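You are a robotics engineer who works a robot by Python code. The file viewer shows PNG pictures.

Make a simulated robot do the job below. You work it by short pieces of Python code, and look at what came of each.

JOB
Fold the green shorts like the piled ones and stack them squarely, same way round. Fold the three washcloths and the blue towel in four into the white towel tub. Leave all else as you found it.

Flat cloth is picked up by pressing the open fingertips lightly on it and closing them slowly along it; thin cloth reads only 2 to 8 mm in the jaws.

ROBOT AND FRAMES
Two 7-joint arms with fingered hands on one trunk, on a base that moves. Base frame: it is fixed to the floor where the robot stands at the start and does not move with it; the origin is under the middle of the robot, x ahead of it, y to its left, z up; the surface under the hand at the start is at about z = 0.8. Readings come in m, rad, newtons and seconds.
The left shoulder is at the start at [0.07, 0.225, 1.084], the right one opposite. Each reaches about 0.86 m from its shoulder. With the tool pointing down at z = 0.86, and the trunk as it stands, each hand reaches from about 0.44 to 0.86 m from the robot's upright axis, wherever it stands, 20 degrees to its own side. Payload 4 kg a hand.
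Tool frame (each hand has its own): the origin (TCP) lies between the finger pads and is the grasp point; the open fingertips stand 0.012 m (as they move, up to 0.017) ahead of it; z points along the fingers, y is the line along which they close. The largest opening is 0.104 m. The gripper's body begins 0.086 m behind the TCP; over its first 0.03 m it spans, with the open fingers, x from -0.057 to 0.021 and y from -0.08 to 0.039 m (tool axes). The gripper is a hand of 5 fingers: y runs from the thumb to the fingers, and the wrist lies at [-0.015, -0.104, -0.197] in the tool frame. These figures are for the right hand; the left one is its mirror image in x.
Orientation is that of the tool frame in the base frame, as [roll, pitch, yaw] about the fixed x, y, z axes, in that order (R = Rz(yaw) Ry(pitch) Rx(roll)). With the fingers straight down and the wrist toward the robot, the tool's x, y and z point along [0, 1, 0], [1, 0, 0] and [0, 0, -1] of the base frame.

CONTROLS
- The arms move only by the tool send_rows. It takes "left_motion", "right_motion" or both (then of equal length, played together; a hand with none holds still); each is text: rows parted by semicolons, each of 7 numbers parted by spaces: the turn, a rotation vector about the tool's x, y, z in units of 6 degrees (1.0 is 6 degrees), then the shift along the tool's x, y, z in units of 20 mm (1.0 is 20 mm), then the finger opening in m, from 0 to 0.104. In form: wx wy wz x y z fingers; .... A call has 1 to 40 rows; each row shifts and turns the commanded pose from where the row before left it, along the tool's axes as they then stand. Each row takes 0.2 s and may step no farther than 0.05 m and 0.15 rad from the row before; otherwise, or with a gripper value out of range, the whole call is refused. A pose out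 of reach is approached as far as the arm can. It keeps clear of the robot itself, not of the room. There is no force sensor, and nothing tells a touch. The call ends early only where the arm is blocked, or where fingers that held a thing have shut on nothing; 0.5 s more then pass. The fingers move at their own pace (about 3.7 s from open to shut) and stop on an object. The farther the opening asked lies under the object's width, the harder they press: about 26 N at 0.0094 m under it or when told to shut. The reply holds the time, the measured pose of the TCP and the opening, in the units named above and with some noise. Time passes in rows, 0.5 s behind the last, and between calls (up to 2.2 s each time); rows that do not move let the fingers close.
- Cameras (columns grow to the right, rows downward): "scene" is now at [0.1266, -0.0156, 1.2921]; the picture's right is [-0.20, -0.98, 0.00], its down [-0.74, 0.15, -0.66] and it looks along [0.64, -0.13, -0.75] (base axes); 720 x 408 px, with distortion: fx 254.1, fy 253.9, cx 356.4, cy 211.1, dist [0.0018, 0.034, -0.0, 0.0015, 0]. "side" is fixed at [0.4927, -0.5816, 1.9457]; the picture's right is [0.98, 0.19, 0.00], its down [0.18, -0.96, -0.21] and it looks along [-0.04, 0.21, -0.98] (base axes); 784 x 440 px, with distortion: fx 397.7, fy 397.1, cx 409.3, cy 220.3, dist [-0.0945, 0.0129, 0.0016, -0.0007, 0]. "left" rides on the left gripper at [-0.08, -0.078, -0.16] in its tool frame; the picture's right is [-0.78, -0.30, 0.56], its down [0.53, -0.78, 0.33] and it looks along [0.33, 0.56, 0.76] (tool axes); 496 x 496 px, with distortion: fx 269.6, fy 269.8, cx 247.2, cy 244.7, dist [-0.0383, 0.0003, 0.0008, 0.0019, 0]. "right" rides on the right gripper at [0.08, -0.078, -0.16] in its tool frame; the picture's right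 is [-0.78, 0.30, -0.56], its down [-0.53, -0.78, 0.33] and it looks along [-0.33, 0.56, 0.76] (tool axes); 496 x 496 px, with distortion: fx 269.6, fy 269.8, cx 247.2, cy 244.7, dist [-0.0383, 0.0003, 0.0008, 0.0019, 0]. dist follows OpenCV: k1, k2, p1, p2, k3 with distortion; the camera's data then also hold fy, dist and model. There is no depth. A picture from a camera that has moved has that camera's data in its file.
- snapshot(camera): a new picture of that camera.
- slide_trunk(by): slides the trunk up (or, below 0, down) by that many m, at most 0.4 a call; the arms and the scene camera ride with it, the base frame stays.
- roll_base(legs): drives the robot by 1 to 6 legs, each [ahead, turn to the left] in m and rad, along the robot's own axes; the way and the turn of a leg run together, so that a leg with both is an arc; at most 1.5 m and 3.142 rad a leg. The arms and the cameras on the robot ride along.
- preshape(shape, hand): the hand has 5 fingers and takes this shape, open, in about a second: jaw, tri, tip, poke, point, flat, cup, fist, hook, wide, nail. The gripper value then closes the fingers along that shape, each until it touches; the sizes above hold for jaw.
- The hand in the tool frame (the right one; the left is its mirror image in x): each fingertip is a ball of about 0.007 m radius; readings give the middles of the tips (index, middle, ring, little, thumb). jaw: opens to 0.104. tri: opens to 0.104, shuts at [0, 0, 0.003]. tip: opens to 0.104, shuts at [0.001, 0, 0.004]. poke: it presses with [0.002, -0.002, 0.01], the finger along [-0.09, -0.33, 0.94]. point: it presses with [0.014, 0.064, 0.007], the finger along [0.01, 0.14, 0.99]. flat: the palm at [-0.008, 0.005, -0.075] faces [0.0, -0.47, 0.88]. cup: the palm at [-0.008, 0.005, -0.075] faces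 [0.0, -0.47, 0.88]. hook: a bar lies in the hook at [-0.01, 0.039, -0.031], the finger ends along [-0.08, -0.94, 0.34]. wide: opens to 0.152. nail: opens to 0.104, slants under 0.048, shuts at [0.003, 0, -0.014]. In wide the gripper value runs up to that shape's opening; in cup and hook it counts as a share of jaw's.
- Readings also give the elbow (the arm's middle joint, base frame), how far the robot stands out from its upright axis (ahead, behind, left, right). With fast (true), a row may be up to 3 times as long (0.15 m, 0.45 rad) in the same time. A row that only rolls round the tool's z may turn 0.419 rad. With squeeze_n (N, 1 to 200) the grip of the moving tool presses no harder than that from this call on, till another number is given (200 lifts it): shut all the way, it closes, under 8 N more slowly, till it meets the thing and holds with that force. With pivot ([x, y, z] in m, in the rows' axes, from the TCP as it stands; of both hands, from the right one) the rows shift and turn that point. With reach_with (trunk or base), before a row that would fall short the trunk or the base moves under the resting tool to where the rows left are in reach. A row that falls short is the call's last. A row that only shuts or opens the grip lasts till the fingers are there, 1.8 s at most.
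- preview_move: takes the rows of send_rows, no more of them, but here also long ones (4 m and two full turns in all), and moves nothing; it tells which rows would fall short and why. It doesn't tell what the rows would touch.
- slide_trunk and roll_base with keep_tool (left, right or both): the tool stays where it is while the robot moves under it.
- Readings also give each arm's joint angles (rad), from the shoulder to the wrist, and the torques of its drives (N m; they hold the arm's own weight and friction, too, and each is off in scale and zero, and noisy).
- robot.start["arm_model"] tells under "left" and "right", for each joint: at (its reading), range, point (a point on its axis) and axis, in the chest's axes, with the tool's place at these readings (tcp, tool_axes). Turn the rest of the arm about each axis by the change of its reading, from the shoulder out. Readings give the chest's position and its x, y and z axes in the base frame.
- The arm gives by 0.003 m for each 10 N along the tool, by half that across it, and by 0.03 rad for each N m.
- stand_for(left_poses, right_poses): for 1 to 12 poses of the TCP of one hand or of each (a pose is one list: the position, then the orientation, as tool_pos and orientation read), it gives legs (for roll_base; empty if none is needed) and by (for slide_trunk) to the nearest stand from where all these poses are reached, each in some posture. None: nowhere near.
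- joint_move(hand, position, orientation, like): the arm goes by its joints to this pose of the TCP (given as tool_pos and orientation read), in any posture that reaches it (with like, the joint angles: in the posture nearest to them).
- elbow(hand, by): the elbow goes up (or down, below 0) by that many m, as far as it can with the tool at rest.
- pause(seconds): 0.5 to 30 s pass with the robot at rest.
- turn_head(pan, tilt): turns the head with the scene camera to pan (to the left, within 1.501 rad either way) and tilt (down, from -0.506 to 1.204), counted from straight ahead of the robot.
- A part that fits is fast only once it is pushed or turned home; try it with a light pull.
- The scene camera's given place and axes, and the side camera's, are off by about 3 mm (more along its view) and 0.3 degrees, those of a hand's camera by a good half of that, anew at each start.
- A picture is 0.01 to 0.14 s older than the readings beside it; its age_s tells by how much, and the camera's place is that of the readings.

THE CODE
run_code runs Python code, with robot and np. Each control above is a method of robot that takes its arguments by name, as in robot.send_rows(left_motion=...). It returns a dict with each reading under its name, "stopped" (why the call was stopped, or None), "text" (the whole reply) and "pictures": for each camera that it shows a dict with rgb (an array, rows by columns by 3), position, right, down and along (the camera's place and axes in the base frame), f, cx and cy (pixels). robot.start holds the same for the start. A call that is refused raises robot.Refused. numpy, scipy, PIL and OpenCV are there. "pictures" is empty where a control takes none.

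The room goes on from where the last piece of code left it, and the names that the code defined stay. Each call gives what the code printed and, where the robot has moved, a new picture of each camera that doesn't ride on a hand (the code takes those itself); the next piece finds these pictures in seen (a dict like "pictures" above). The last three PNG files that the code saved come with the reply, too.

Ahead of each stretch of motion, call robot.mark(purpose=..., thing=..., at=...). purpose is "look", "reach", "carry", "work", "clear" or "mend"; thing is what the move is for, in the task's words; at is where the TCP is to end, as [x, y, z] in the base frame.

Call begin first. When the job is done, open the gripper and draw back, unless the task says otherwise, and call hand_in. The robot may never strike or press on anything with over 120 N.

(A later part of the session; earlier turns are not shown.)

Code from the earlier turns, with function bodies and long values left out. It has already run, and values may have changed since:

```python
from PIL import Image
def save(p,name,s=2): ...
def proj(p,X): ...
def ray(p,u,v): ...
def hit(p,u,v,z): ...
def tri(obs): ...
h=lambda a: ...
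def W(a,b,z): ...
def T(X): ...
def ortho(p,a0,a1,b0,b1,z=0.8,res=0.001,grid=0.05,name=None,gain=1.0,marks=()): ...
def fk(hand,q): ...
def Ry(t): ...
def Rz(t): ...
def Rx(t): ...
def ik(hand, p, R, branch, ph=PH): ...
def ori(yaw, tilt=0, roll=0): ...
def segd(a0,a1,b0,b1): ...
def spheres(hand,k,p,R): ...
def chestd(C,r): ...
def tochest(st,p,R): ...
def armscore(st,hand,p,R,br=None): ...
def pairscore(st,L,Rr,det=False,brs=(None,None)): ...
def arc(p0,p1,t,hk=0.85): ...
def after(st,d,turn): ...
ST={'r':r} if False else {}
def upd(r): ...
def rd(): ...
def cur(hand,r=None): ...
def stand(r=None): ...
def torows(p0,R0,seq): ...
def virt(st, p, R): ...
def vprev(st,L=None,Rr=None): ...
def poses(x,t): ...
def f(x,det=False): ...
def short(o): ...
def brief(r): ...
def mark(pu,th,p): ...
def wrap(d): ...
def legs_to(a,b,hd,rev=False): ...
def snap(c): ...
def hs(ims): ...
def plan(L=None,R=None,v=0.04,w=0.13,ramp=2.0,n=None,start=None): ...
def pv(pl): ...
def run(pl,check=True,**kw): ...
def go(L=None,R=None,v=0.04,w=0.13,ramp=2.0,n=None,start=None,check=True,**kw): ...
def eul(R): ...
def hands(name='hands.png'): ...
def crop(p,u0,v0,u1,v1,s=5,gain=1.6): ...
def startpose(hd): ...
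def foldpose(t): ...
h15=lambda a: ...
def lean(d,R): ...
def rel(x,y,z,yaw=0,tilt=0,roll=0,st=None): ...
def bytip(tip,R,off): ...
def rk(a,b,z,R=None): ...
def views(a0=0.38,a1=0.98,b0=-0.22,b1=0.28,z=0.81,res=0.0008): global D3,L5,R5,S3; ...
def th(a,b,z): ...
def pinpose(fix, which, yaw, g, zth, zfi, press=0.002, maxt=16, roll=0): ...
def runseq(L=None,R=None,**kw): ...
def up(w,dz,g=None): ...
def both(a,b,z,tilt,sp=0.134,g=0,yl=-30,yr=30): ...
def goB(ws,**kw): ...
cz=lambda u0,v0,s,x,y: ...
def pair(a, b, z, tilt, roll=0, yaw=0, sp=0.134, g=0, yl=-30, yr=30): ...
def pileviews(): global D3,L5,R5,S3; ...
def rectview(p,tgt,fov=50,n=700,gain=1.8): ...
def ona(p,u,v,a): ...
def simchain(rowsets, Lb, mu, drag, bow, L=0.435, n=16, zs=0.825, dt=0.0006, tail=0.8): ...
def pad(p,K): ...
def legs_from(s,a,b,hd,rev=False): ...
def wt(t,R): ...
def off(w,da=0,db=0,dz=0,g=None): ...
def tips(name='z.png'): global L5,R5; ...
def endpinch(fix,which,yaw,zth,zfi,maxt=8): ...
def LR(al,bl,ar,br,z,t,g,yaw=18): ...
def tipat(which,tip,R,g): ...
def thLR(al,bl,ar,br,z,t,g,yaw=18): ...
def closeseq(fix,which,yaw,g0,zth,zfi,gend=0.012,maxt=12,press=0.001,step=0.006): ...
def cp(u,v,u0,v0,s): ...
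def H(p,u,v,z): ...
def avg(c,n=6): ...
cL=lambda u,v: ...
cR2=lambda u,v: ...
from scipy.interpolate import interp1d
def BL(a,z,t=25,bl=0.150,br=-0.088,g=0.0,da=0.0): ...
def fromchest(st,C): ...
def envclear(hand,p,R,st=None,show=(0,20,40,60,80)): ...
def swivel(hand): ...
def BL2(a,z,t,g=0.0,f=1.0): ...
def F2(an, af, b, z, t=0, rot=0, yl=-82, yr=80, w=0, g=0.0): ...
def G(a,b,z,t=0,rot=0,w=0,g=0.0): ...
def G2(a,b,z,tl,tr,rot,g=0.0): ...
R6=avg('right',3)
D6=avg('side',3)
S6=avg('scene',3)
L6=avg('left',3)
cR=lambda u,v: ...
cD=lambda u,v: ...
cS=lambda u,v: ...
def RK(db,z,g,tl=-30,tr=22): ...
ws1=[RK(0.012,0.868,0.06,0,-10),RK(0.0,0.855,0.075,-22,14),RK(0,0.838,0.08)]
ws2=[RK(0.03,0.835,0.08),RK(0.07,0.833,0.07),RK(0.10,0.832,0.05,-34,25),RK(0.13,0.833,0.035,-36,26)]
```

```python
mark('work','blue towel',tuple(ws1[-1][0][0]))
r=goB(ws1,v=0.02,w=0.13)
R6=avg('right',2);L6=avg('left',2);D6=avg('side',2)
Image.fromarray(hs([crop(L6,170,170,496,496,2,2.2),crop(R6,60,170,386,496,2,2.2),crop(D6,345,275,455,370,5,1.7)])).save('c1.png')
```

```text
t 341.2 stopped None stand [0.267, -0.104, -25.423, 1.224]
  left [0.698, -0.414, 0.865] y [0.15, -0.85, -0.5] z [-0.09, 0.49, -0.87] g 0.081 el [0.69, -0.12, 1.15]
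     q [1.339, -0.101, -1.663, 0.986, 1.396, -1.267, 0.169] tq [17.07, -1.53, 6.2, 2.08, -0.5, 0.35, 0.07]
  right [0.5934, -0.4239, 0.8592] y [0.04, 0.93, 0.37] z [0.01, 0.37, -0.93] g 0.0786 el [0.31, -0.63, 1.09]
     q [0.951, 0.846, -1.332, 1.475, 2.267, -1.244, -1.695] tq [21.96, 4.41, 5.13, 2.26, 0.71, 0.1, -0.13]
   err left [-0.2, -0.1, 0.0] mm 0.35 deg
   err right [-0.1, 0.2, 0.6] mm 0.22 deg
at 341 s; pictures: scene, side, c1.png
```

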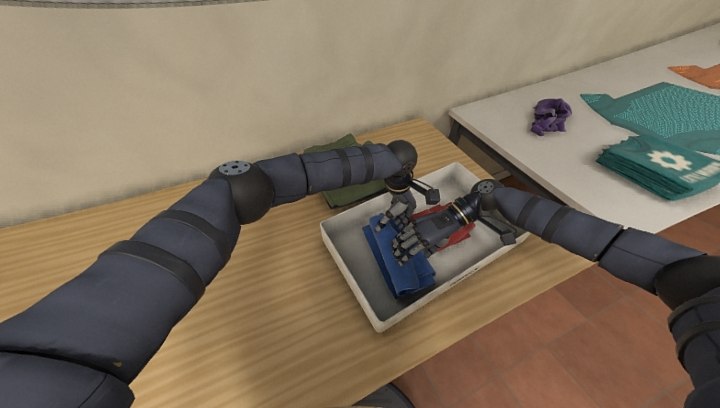

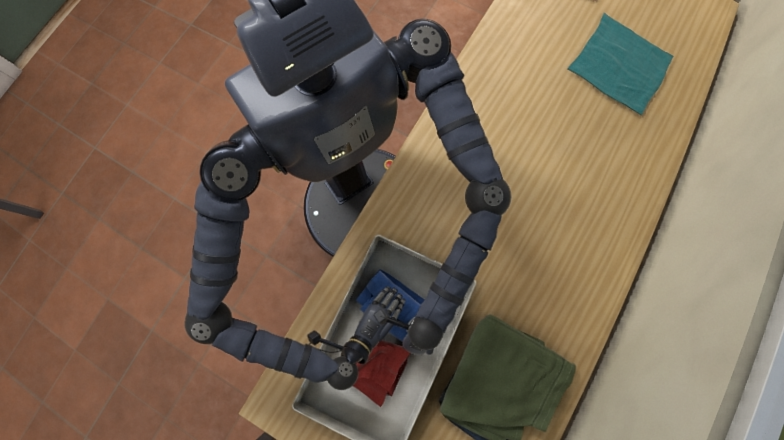

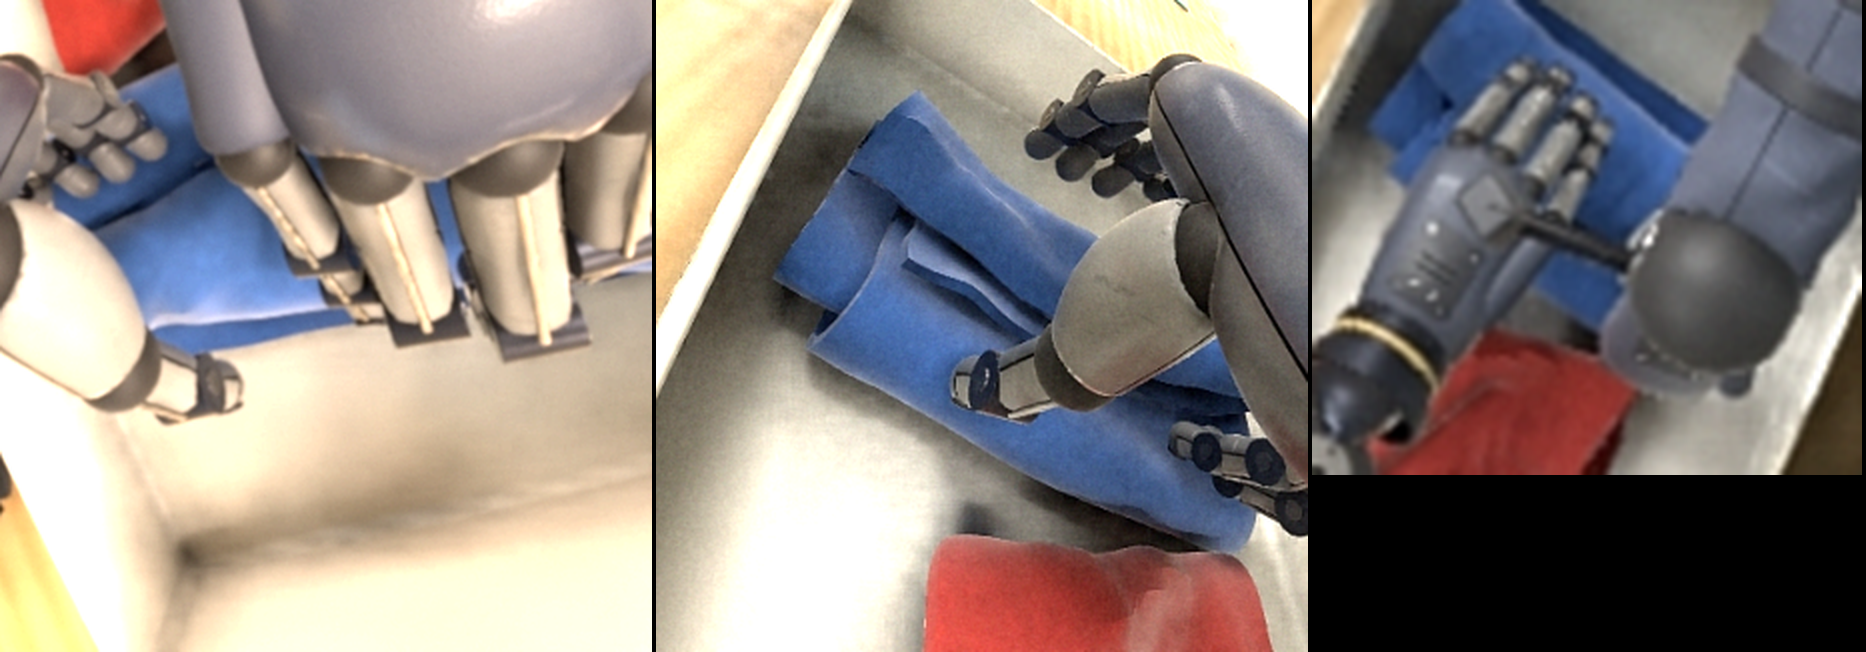

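```python
ws2=[RK(0.022,0.8335,0.08),RK(0.05,0.8305,0.078),RK(0.08,0.830,0.065),RK(0.11,0.830,0.048,-34,25),RK(0.135,0.831,0.033,-36,26)]
r=goB(ws2,v=0.014,w=0.1)
R6=avg('right',2);L6=avg('left',2);D6=avg('side',2);S6=avg('scene',2)
Image.fromarray(hs([crop(L6,170,100,496,426,2,2.2),crop(R6,60,170,386,496,2,2.2),crop(S6,345,200,455,310,5.5,1.7)])).save('c1.png')
```

```text
t 343.9 stopped None stand [0.267, -0.105, -25.431, 1.225]
  left [0.686, -0.3012, 0.8476] y [0.15, -0.8, -0.59] z [-0.1, 0.58, -0.81] g 0.031 el [0.73, -0.03, 1.14]
     q [1.3, 0.195, -1.686, 1.429, 1.316, -1.356, 0.328] tq [15.93, -1.04, 7.38, 1.44, -0.26, -0.04, 0.08]
  right [0.5769, -0.3121, 0.8447] y [0.03, 0.9, 0.44] z [0.01, 0.44, -0.9] g 0.0316 el [0.31, -0.62, 1.06]
     q [0.857, 0.771, -1.375, 1.681, 2.194, -1.0, -1.571] tq [18.51, 3.62, 5.24, 3.74, 0.84, 0.16, -0.1]
   err left [0.1, -0.7, -0.4] mm 0.35 deg
   err right [0.4, -0.3, 0.5] mm 0.22 deg
at 345 s; pictures: scene, side, c1.png
```

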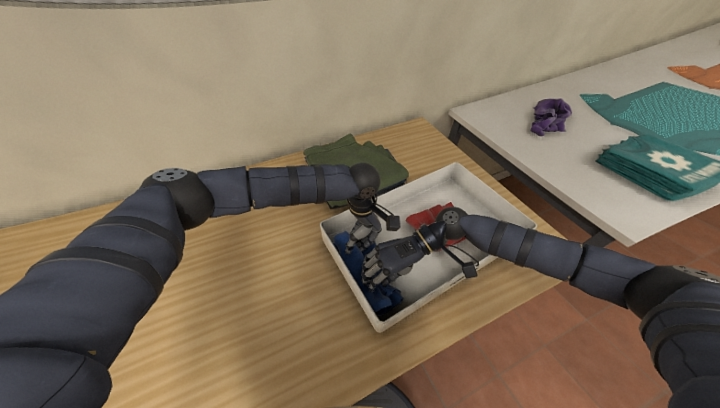

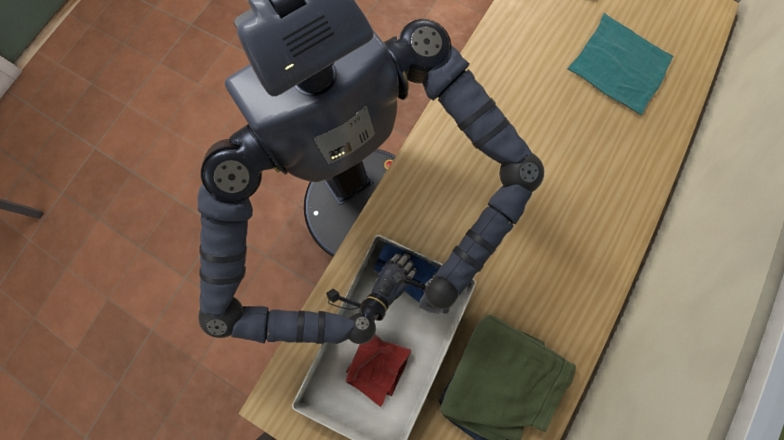

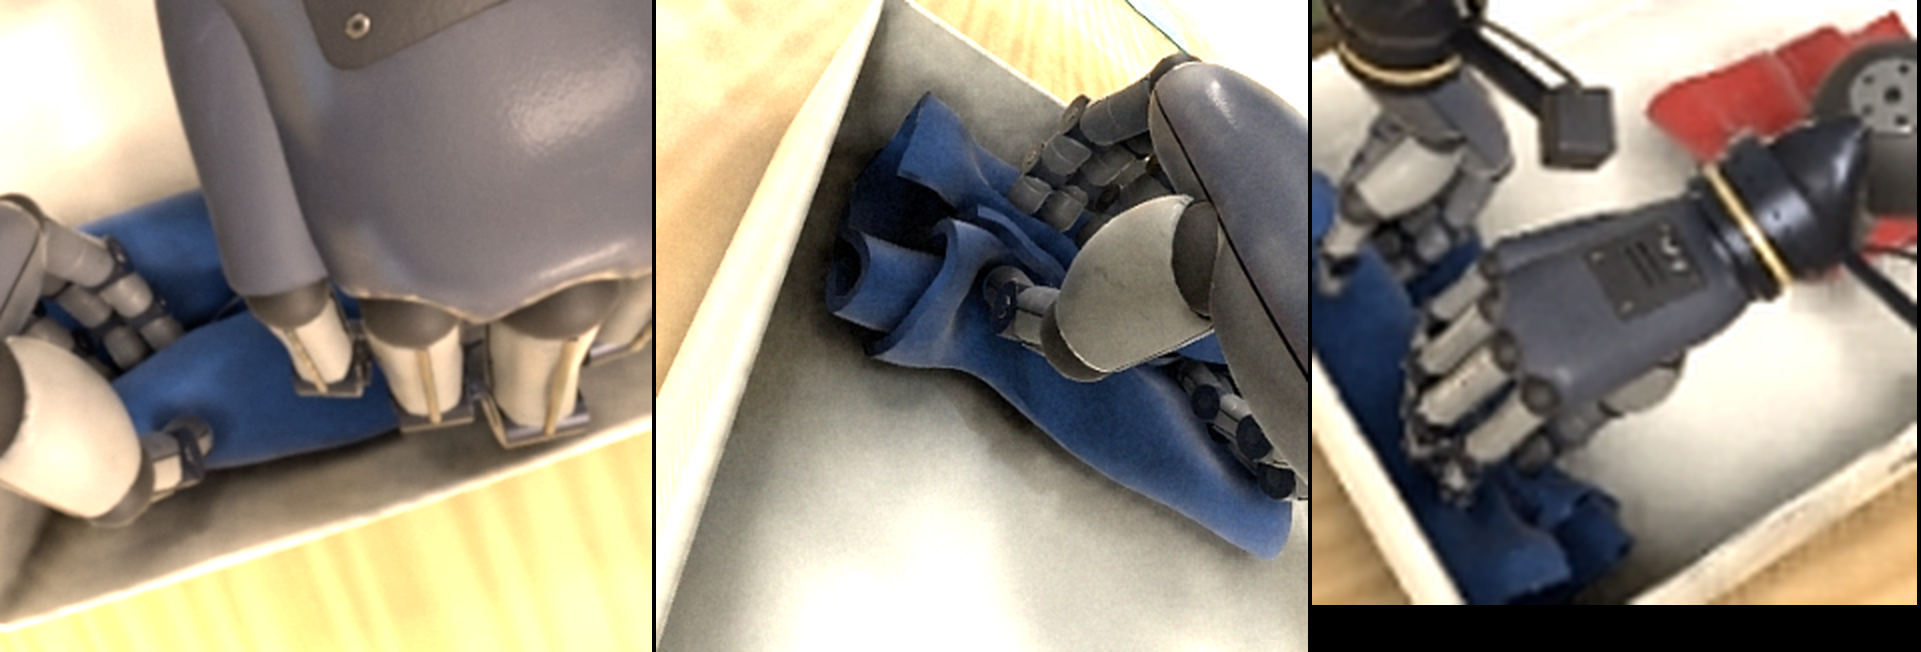

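```python
mark('mend','blue towel',tuple(RK(0.04,0.832,0.07)[0][0]))
ws=[RK(0.11,0.831,0.048,-34,25),RK(0.075,0.831,0.06),RK(0.045,0.831,0.07)]
r=goB(ws,v=0.018,w=0.1)
R6=avg('right',2);L6=avg('left',2);D6=avg('side',2);S6=avg('scene',2)
Image.fromarray(hs([crop(L6,170,100,496,426,2,2.2),crop(R6,60,170,386,496,2,2.2),crop(S6,345,200,455,310,5.5,1.7)])).save('c1.png')
```

```text
t 346.5 stopped None stand [0.267, -0.105, -25.427, 1.224]
  left [0.6941, -0.3736, 0.8549] y [0.15, -0.85, -0.5] z [-0.09, 0.49, -0.87] g 0.0724 el [0.71, -0.07, 1.14]
     q [1.307, 0.038, -1.653, 1.206, 1.323, -1.278, 0.255] tq [16.96, -2.49, 6.56, 1.72, -0.44, 0.43, 0.16]
  right [0.5877, -0.3839, 0.8499] y [0.03, 0.92, 0.38] z [0.01, 0.38, -0.93] g 0.068 el [0.31, -0.63, 1.08]
     q [0.901, 0.824, -1.326, 1.564, 2.213, -1.155, -1.634] tq [19.89, 3.93, 4.77, 3.24, 0.73, 0.17, -0.04]
   err left [0.5, -0.4, -0.6] mm 0.19 deg
   err right [-0.2, -0.2, 0.2] mm 0.34 deg
at 347 s; pictures: scene, side, c1.png
```

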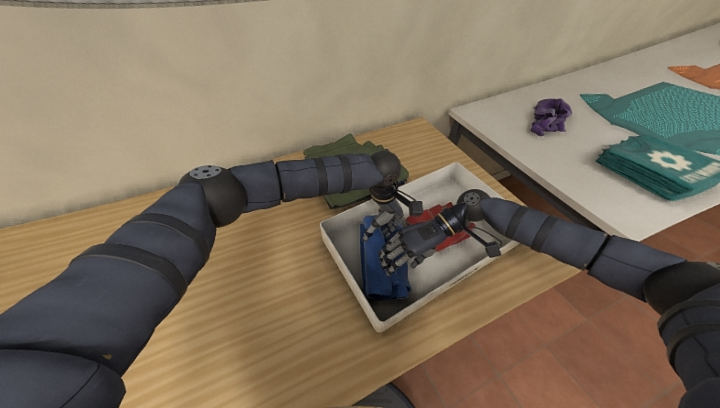

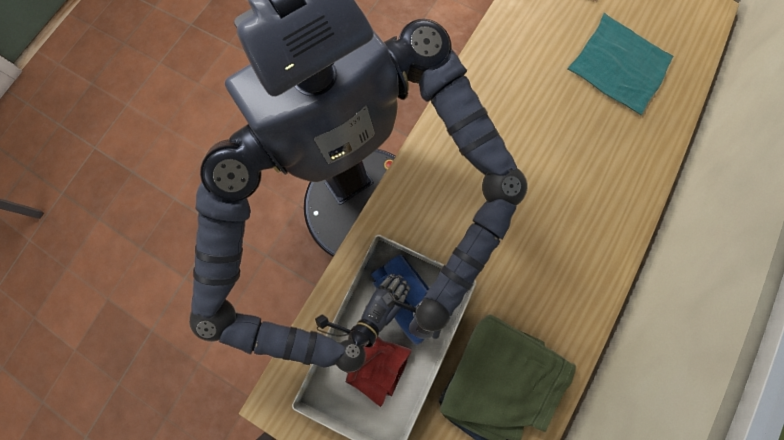

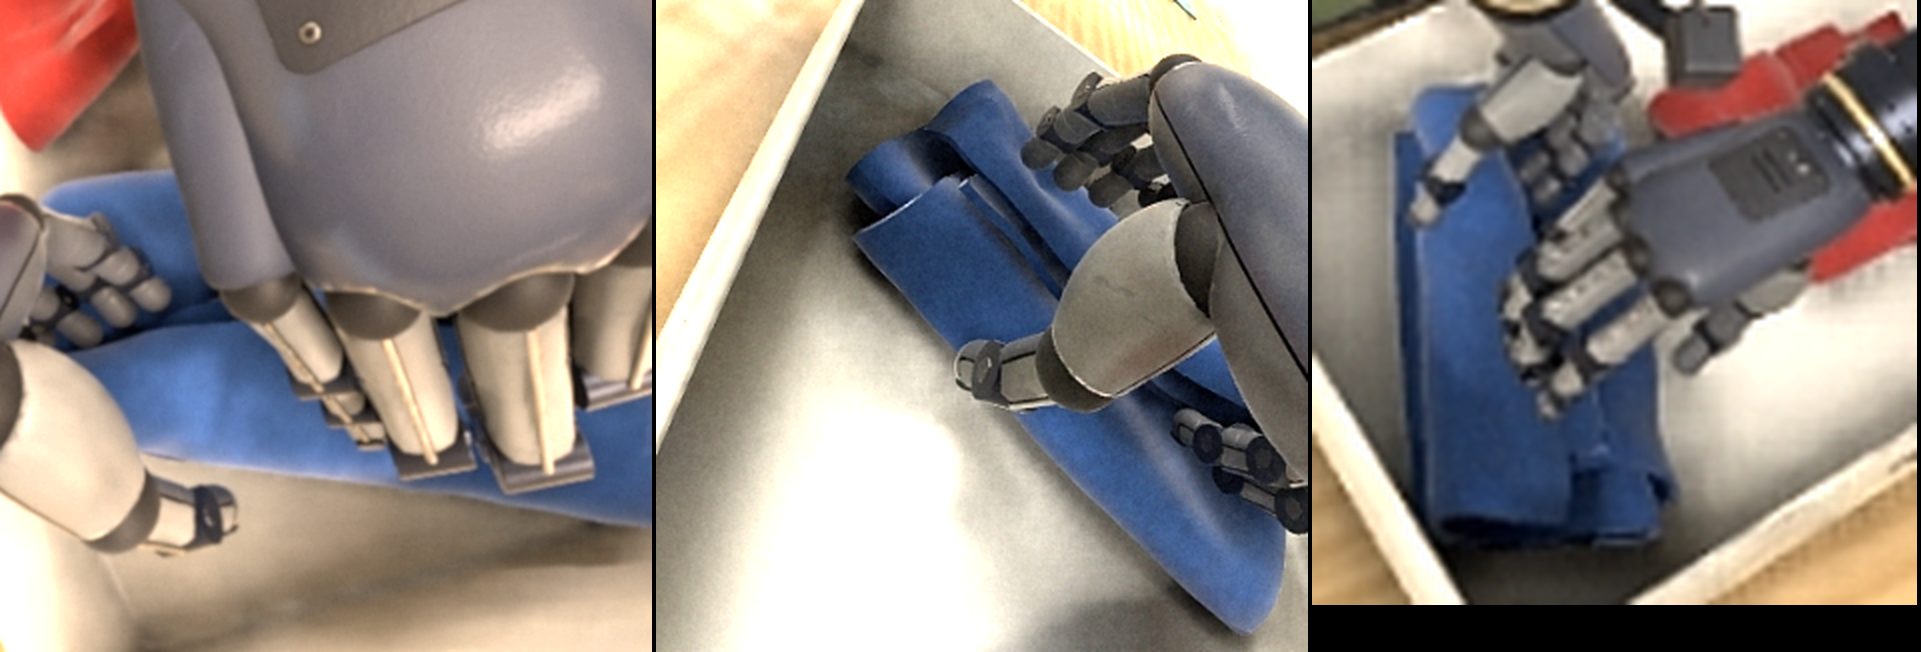

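```python
r=go(R=[((0.575,-0.41,0.885),ori(80,15),0.06),((0.56,-0.47,0.915),ori(70,10),0.05)],v=0.03)
R6=avg('right',3);L6=avg('left',3);D6=avg('side',3);S6=avg('scene',3)
Image.fromarray(hs([crop(L6,170,100,496,426,2.4,2.0),crop(R6,120,100,420,400,2.6,2.0)])).save('c1.png')
Image.fromarray(hs([ortho(S6,0.48,0.80,-0.55,-0.24,z=0.83,res=0.0005,gain=1.8),ortho(D6,0.48,0.80,-0.55,-0.24,z=0.83,res=0.0005,gain=1.8),ortho(L6,0.48,0.80,-0.55,-0.24,z=0.83,res=0.0005,gain=1.8)])).save('o1.png')
```

```text
t 348.4 stopped None stand [0.267, -0.105, -25.423, 1.224]
  left [0.6942, -0.3735, 0.855] y [0.15, -0.85, -0.5] z [-0.09, 0.49, -0.87] g 0.071 el [0.71, -0.07, 1.14]
     q [1.309, 0.04, -1.651, 1.208, 1.323, -1.279, 0.255] tq [16.89, -1.8, 6.02, 1.91, -0.43, 0.35, 0.03]
  right [0.5596, -0.4708, 0.9154] y [0.34, 0.93, 0.17] z [0.06, 0.16, -0.98] g 0.0496 el [0.23, -0.66, 1.15]
     q [1.028, 1.155, -1.314, 1.85, 2.087, -1.021, -1.274] tq [17.02, 5.73, 5.77, 1.13, 0.7, 0.5, -0.1]
   err right [-0.4, -0.8, 0.4] mm 0.12 deg
at 348 s; pictures: scene, side, c1.png, o1.png
```

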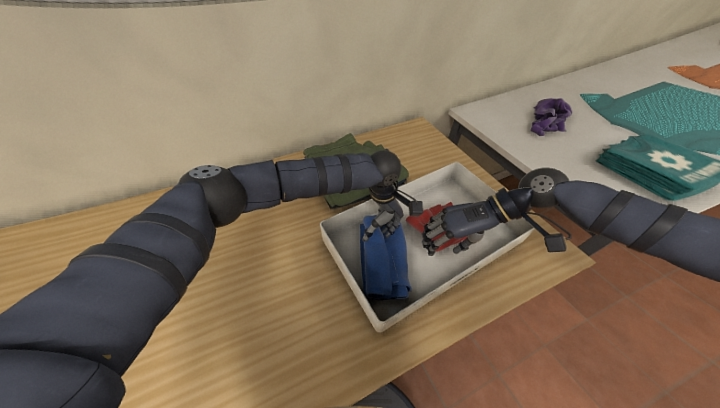

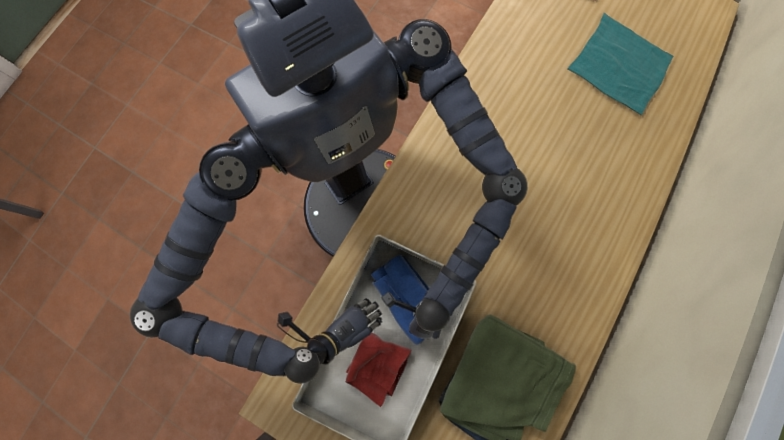

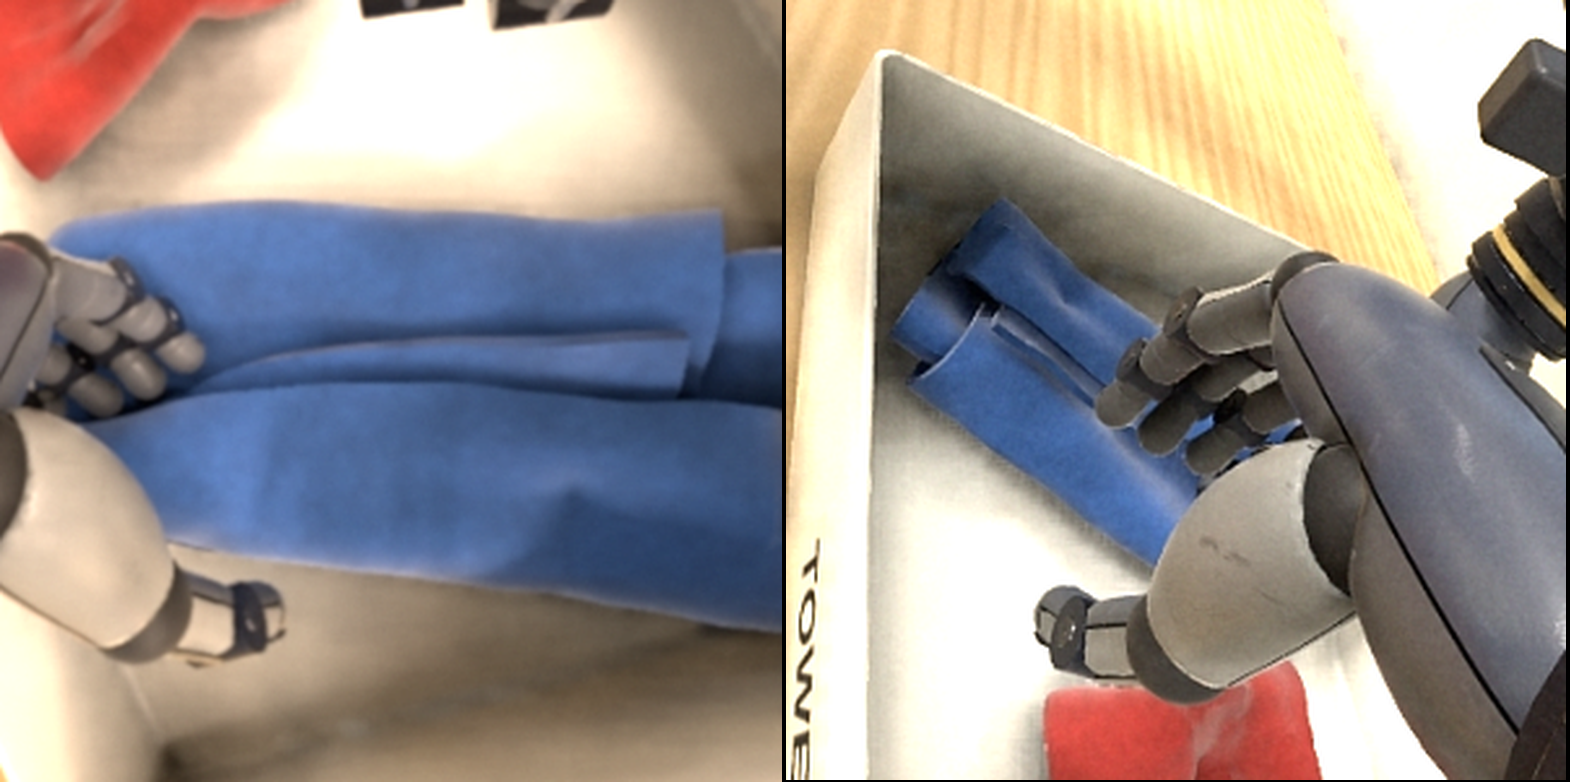

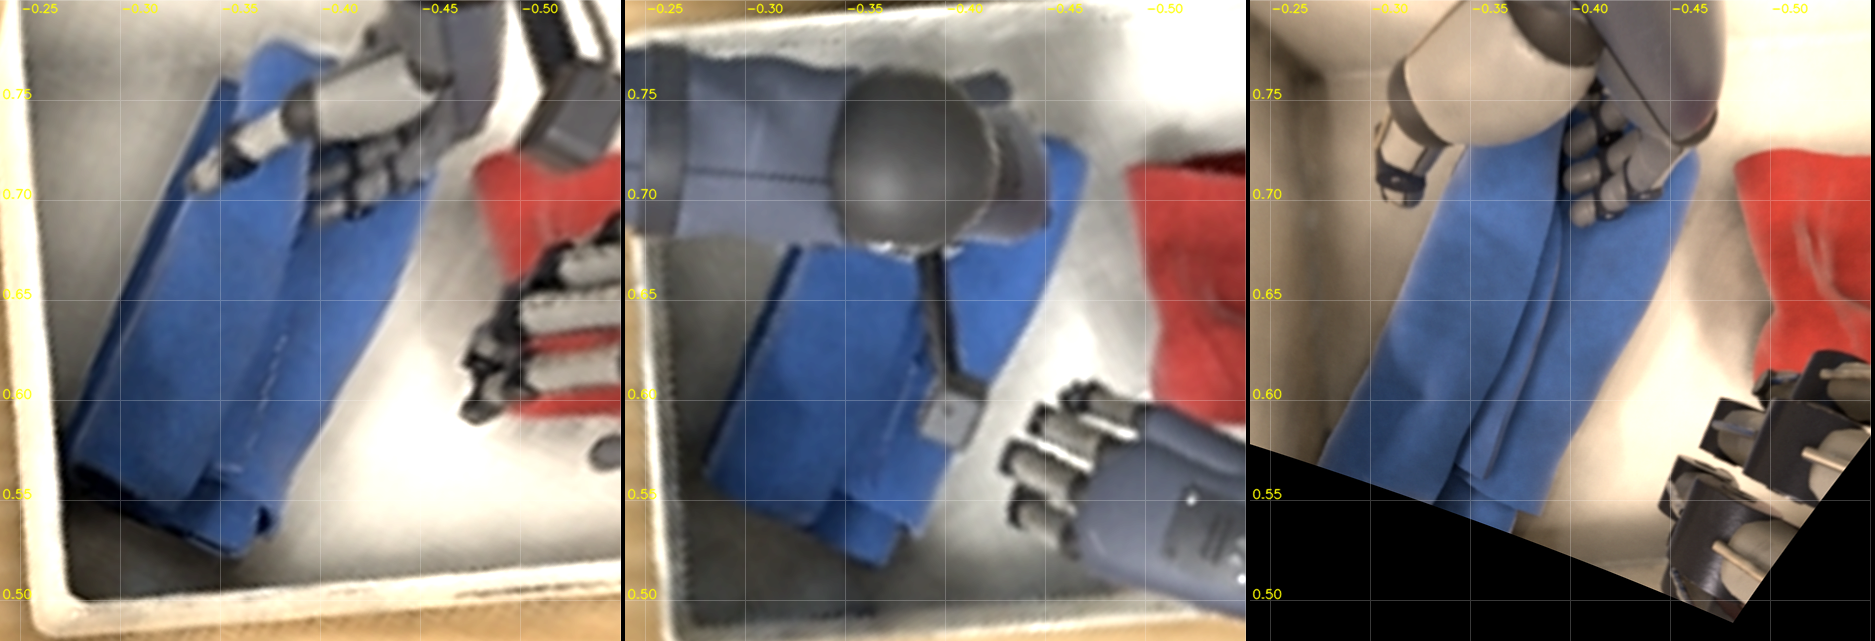

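```python
Image.fromarray(hs([crop(R6,150,165,290,300,6,2.4),crop(S6,352,210,420,310,8,2.4)])).save('c1.png')
cL=lambda u,v:(L6,*cp(u,v,170,100,2.4)); cR=lambda u,v:(R6,*cp(u-785,v,120,100,2.6))
for nm,o in [('outer flap corner',[cL(688,335),cR(1003,306)]),('outer crease near',[cL(720,212),cR(908,382)])]:
    X,e=tri(o);print(nm,T(X).round(3),np.round(e,1).tolist())
```

```text
outer flap corner [ 0.565 -0.36   0.852] [[3.8, 1.7], [0.7, 1.7]]
outer crease near [ 0.539 -0.384  0.818] [[-1.5, -0.6], [-0.3, -0.8]]
at 348 s; pictures: c1.png
```

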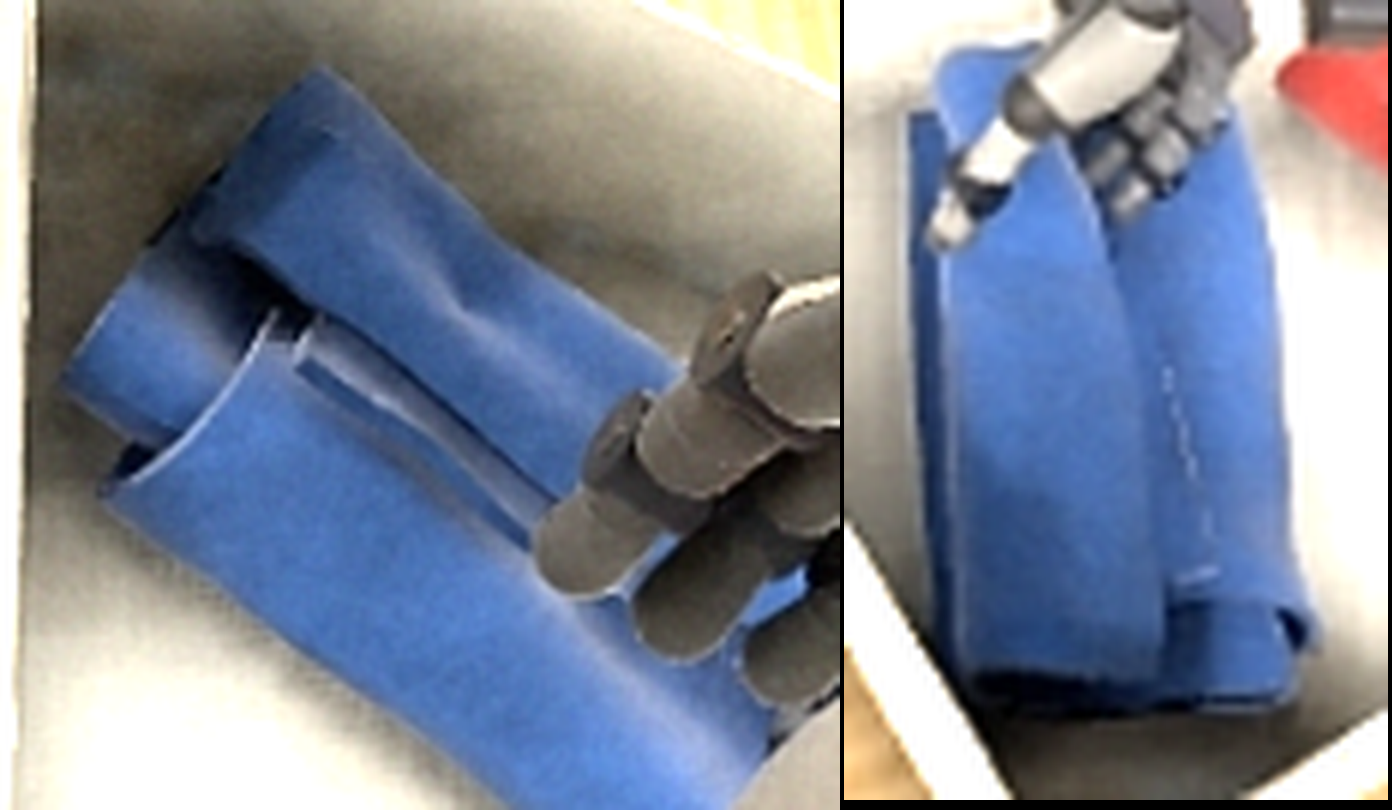

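```python
cR=lambda u,v:(R6,*cp(u,v,150,165,6)); cS=lambda u,v:(S6,*cp(u-843,v,352,210,8))
X,e=tri([cL(688,335),cR(298,365),cS(1217,575)]);print('outer corner',T(X).round(3),np.round(e,1).tolist())
X,e=tri([cR(195,235),cS(1160,680)]);print('inner corner',T(X).round(3),np.round(e,1).tolist())
X,e=tri([cR(320,68),cS(975,690)]);print('roll near',T(X).round(3),np.round(e,1).tolist())
def curve(obsA,ptsB,cB):
    pb=interp1d(np.arange(len(ptsB)),np.array(ptsB,float),axis=0)(np.linspace(0,len(ptsB)-1,150));out=[]
    for o in obsA:
        c=[]
        for q in pb:
            X,e=tri([o,cB(*q)]);c.append((np.abs(np.array(e)).sum(),T(X)))
        c.sort(key=lambda x:x[0]);out.append((round(float(c[0][0]),1),c[0][1].round(3).tolist()))
    return out
print('outer edge',curve([cL(600,335),cL(500,338),cL(400,341),cL(300,352)],[(298,365),(380,405),(450,475),(530,548),(625,615),(740,690)],cR))
print('inner edge',curve([cL(700,402),cL(600,398),cL(500,388),cL(400,382),cL(250,388),cL(120,420)],[(1160,680),(1165,560),(1155,450),(1135,350),(1110,250),(1090,190),(1060,140)],cS))
print('bottom edge',[H(*cS(u,v),0.808).tolist() for u,v in[(908,115),(912,350),(928,560)]])
print('crease',[H(*cL(u,v),0.82).tolist() for u,v in[(80,220),(280,200),(500,215),(720,212)]])
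print('roll',[H(*cL(u,v),0.835).tolist() for u,v in[(200,547),(450,580),(780,630)]])
p,R=cur('left');print([(p+R@np.array(f)).round(3).tolist() for f in ST['r']['left_fingertips']])
```

```text
outer corner [ 0.563 -0.359  0.838] [[-1.1, -0.1], [-3.1, -1.2], [-0.3, -1.4]]
inner corner [ 0.545 -0.329  0.829] [[-2.7, -0.7], [-0.5, -1.4]]
roll near [ 0.566 -0.277  0.836] [[-4.1, -1.2], [-0.6, -2.4]]
outer edge [(0.2, [0.582, -0.367, 0.844]), (0.3, [0.604, -0.375, 0.838]), (0.1, [0.628, -0.384, 0.833]), (0.0, [0.658, -0.392, 0.83])]
inner edge [(0.0, [0.568, -0.343, 0.844]), (0.0, [0.588, -0.353, 0.847]), (0.0, [0.609, -0.363, 0.842]), (0.2, [0.633, -0.373, 0.836]), (0.4, [0.677, -0.387, 0.834]), (0.4, [0.724, -0.394, 0.833])]
bottom edge [[0.773, -0.358, 0.808], [0.683, -0.316, 0.808], [0.613, -0.287, 0.808]]
crease [[0.715, -0.466, 0.82], [0.646, -0.439, 0.82], [0.589, -0.406, 0.82], [0.539, -0.383, 0.82]]
roll [[0.714, -0.344, 0.835], [0.642, -0.312, 0.835], [0.569, -0.277, 0.835]]
[[0.694, -0.409, 0.831], [0.711, -0.405, 0.83], [0.728, -0.406, 0.833], [0.743, -0.409, 0.845], [0.688, -0.336, 0.873]]
at 348 s; pictures: none, as the robot has not moved
```

```python
fR=(0.610,-0.330)
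wR=pinpose(fR,'f',66,0.047,0.8295,0.845,press=0.0,maxt=30)
sR=[pinpose(fR,'f',66,g,0.8295,0.844,press=0.0,maxt=32) for g in(0.041,0.035,0.029,0.023,0.017)];b=pinpose(fR,'f',66,0.009,0.8295,0.842,press=-0.001,maxt=32);sR+=[(b[0],b[1],0.0)]*3
lc=cur('left');l2=tipat('f',(0.722,-0.413,0.832),ori(-100,-25),0.06)
for q in(wR,sR[-1]): print(q[0].round(3),pairscore(stand(),lc,q[:2]),pairscore(stand(),l2[:2],q[:2]),envclear('right',q[0],q[1],show=(40,60,80)))
print(pv(plan(None,[up(wR,0.03),wR,sR[-1]])))
```

```text
[ 0.598 -0.358  0.841] 0.0264019873868025 0.04008689109564926 ([(40, 0.045, 0.072), (60, 0.045, 0.072), (80, 0.045, 0.072)], 'cam', 0.073, 0.144)
[ 0.605 -0.341  0.84 ] 0.025936498879607896 0.04008689109564926 ([(40, 0.03, 0.056), (60, 0.03, 0.056), (80, 0.03, 0.056)], 'cam', 0.039, 0.105)
(9, ['every row is in reach'])
at 348 s; pictures: scene, side
```

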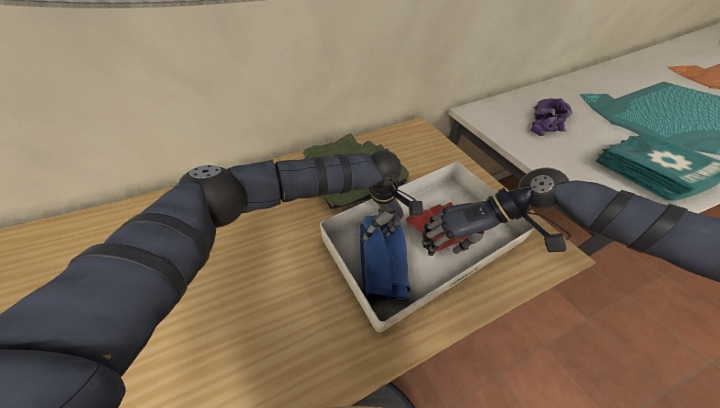

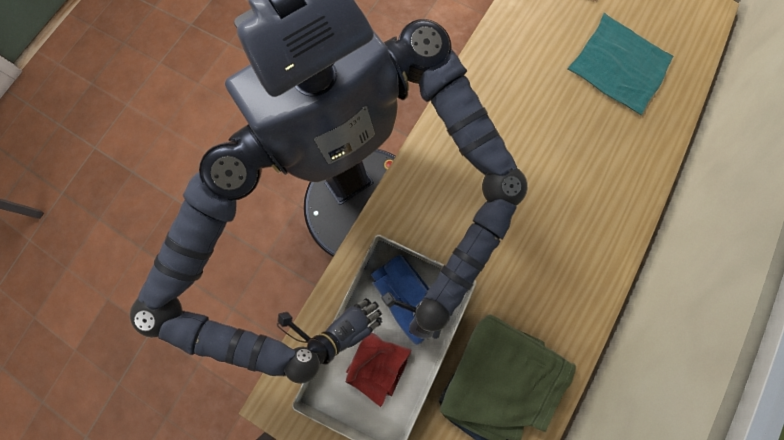

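```python
wR=pinpose(fR,'f',66,0.049,0.8295,0.851,press=0.0,maxt=30)
mark('mend','blue towel',tuple(wR[0]))
r=go(R=[off(wR,-0.005,-0.012,0.035),wR],v=0.025)
R6=avg('right',2);L6=avg('left',2)
Image.fromarray(hs([crop(L6,170,100,496,426,2.4,2.0),crop(R6,130,170,350,390,3.6,2.4)])).save('c1.png')
```

```text
t 350.5 stopped None stand [0.267, -0.104, -25.431, 1.224]
  left [0.694, -0.3734, 0.855] y [0.15, -0.85, -0.5] z [-0.09, 0.49, -0.87] g 0.071 el [0.71, -0.07, 1.14]
     q [1.307, 0.04, -1.653, 1.206, 1.321, -1.278, 0.255] tq [16.73, -1.34, 7.0, 2.2, -0.25, 0.22, 0.14]
  right [0.597, -0.3588, 0.8448] y [0.38, 0.86, 0.35] z [0.14, 0.32, -0.94] g 0.0496 el [0.27, -0.64, 1.09]
     q [0.857, 0.93, -1.389, 1.813, 2.065, -0.682, -1.299] tq [17.44, 5.22, 4.34, 3.03, 0.28, 0.5, -0.09]
   err right [-0.4, -0.6, 1.2] mm 0.42 deg
at 351 s; pictures: scene, side, c1.png
```

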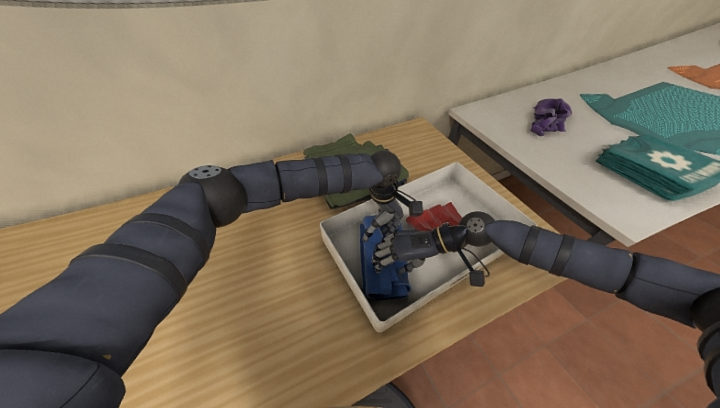

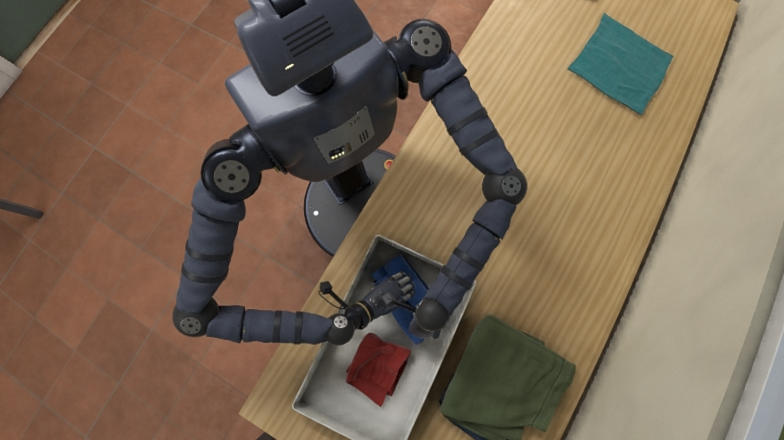

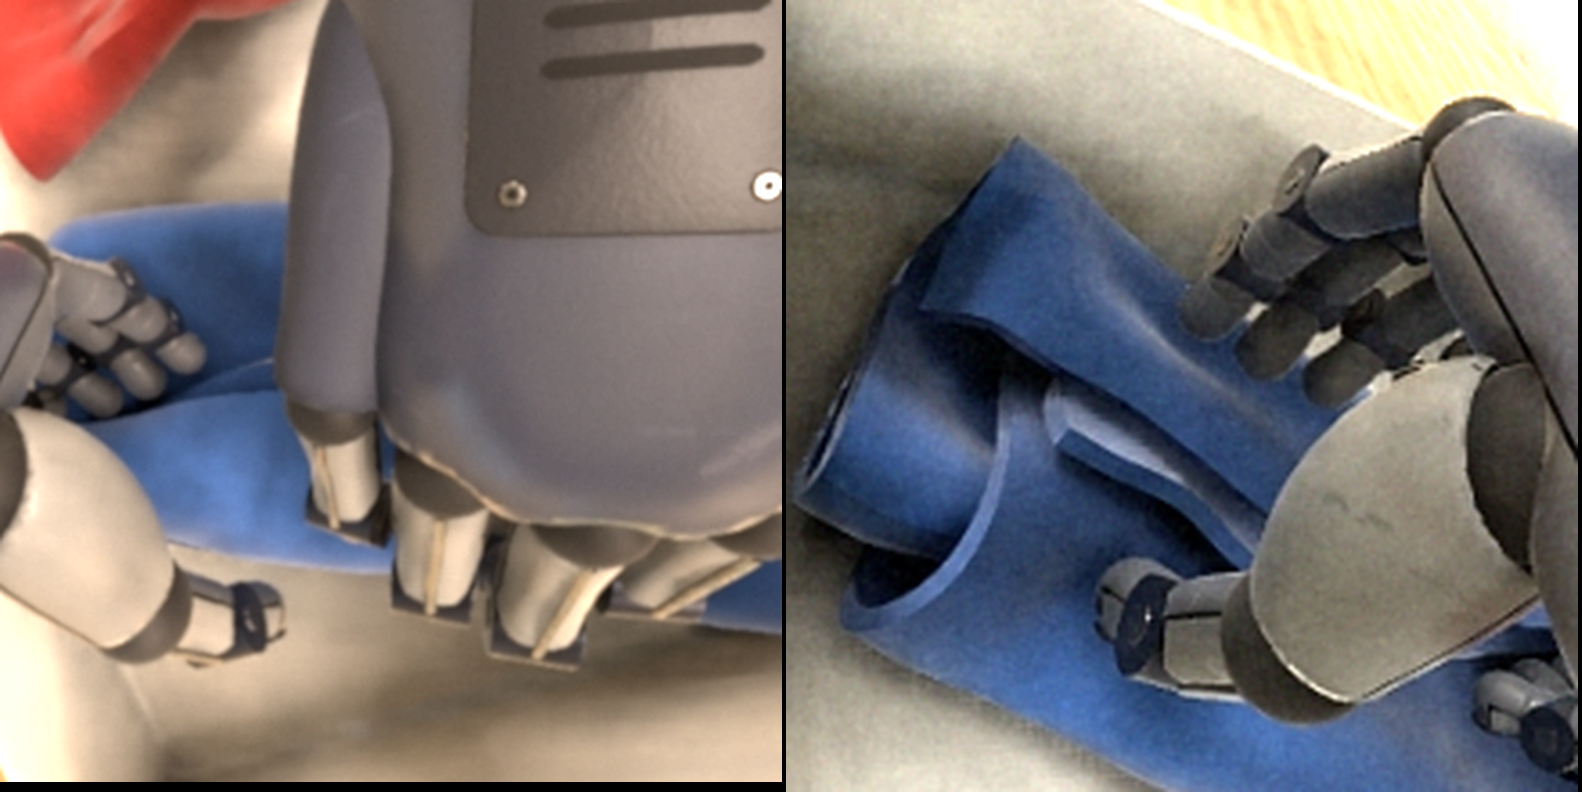

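```python
sR=[pinpose(fR,'f',66,g,0.828,z,press=0.0,maxt=33) for g,z in((0.044,0.847),(0.038,0.846),(0.032,0.846),(0.026,0.846),(0.020,0.846),(0.015,0.845))];b=pinpose(fR,'f',66,0.009,0.8295,0.843,press=-0.001,maxt=33);sR+=[(b[0],b[1],0.0)]*3
r=runseq(R=sR,squeeze_n=14);print(r['right_fingertips'])
R6=avg('right',2);L6=avg('left',2)
Image.fromarray(hs([crop(L6,170,100,496,426,2.4,2.0),crop(R6,130,170,350,390,3.6,2.4)])).save('c1.png')
```

```text
t 352.9 stopped None stand [0.267, -0.105, -25.427, 1.224]
  left [0.6941, -0.3735, 0.855] y [0.15, -0.85, -0.5] z [-0.09, 0.49, -0.87] g 0.0718 el [0.71, -0.07, 1.14]
     q [1.307, 0.04, -1.653, 1.208, 1.323, -1.279, 0.255] tq [17.22, -2.13, 6.43, 1.57, -0.5, 0.29, 0.09]
  right [0.6055, -0.3412, 0.8411] y [0.34, 0.77, 0.54] z [0.23, 0.49, -0.84] g 0.0176 el [0.26, -0.62, 1.05]
     q [0.649, 0.874, -1.206, 1.709, 2.318, -0.735, -1.623] tq [17.36, 6.16, 4.4, 3.99, 0.68, 0.1, -0.1]
   err right [0.3, -0.4, 0.0] mm 0.48 deg
[[0.0057, 0.0141, 0.0026], [-0.011, 0.0147, 0.0031], [-0.0284, 0.0111, 0.0008], [-0.0436, 0.0125, -0.0119], [0.0008, -0.0097, -0.0003]]
at 353 s; pictures: scene, side, c1.png
```

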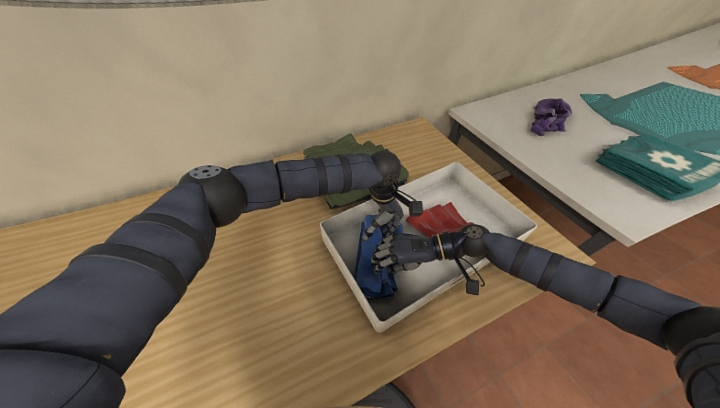

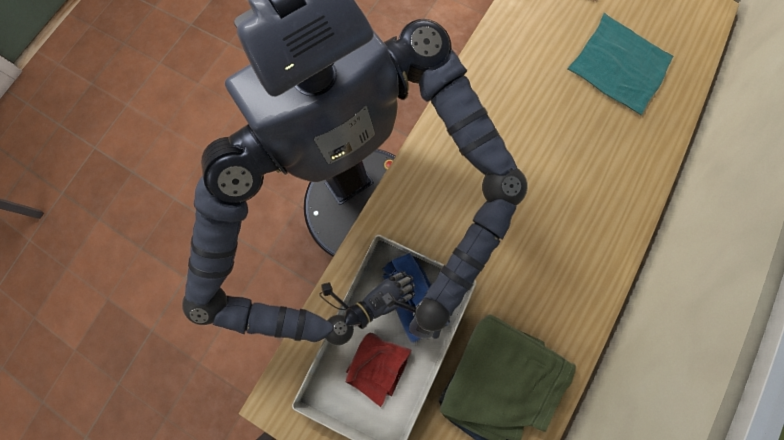

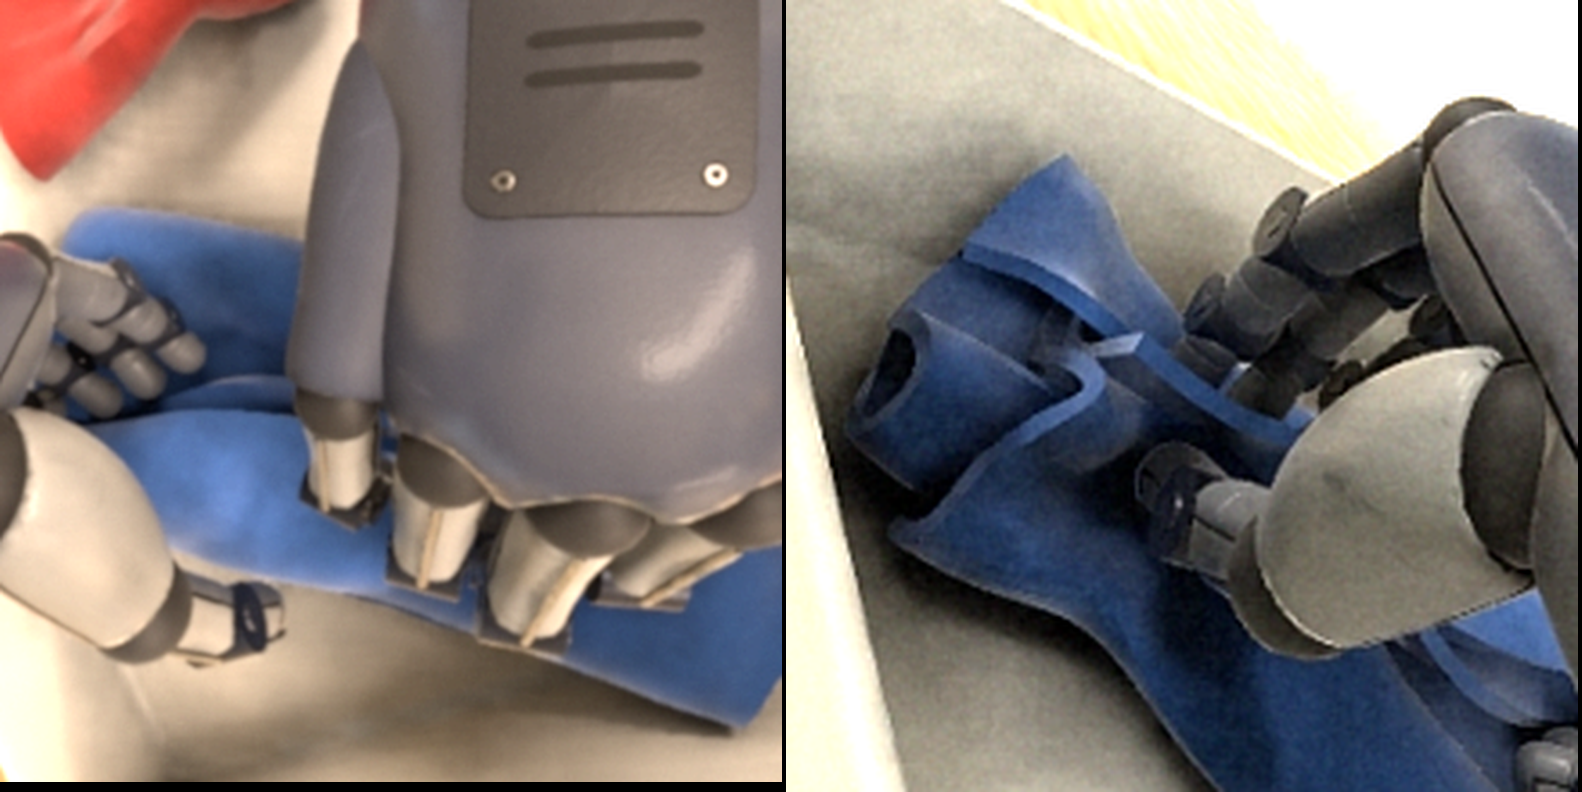

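```python
sq=[tipat('t',(0.600,-0.352,0.8315),ori(66,33),0.02),tipat('t',(0.599,-0.354,0.835),ori(66,33),0.03),tipat('t',(0.599,-0.354,0.842),ori(66,30),0.034),tipat('t',(0.601,-0.350,0.848),ori(66,26),0.034),tipat('t',(0.605,-0.341,0.851),ori(66,22),0.034),tipat('t',(0.608,-0.335,0.852),ori(66,18),0.03)]
r=runseq(R=sq)
R6=avg('right',2);L6=avg('left',2);S6=avg('scene',2)
Image.fromarray(hs([crop(L6,170,100,496,426,2,2.0),crop(R6,130,170,350,390,3,2.4),crop(S6,345,205,425,315,6,2.2)])).save('c1.png')
```

```text
t 354.6 stopped None stand [0.267, -0.104, -25.427, 1.224]
  left [0.6941, -0.3735, 0.855] y [0.15, -0.85, -0.5] z [-0.09, 0.49, -0.87] g 0.0702 el [0.71, -0.07, 1.14]
     q [1.307, 0.04, -1.653, 1.206, 1.323, -1.278, 0.255] tq [16.8, -1.21, 7.03, 2.58, -0.48, 0.25, 0.07]
  right [0.6157, -0.3168, 0.8619] y [0.38, 0.87, 0.31] z [0.13, 0.28, -0.95] g 0.0302 el [0.31, -0.63, 1.1]
     q [1.0, 0.841, -1.515, 1.876, 1.88, -0.6, -1.016] tq [18.61, 4.26, 4.88, 2.79, 0.49, 0.78, -0.19]
   err right [-0.6, -0.5, 0.1] mm 0.37 deg
at 355 s; pictures: scene, side, c1.png
```

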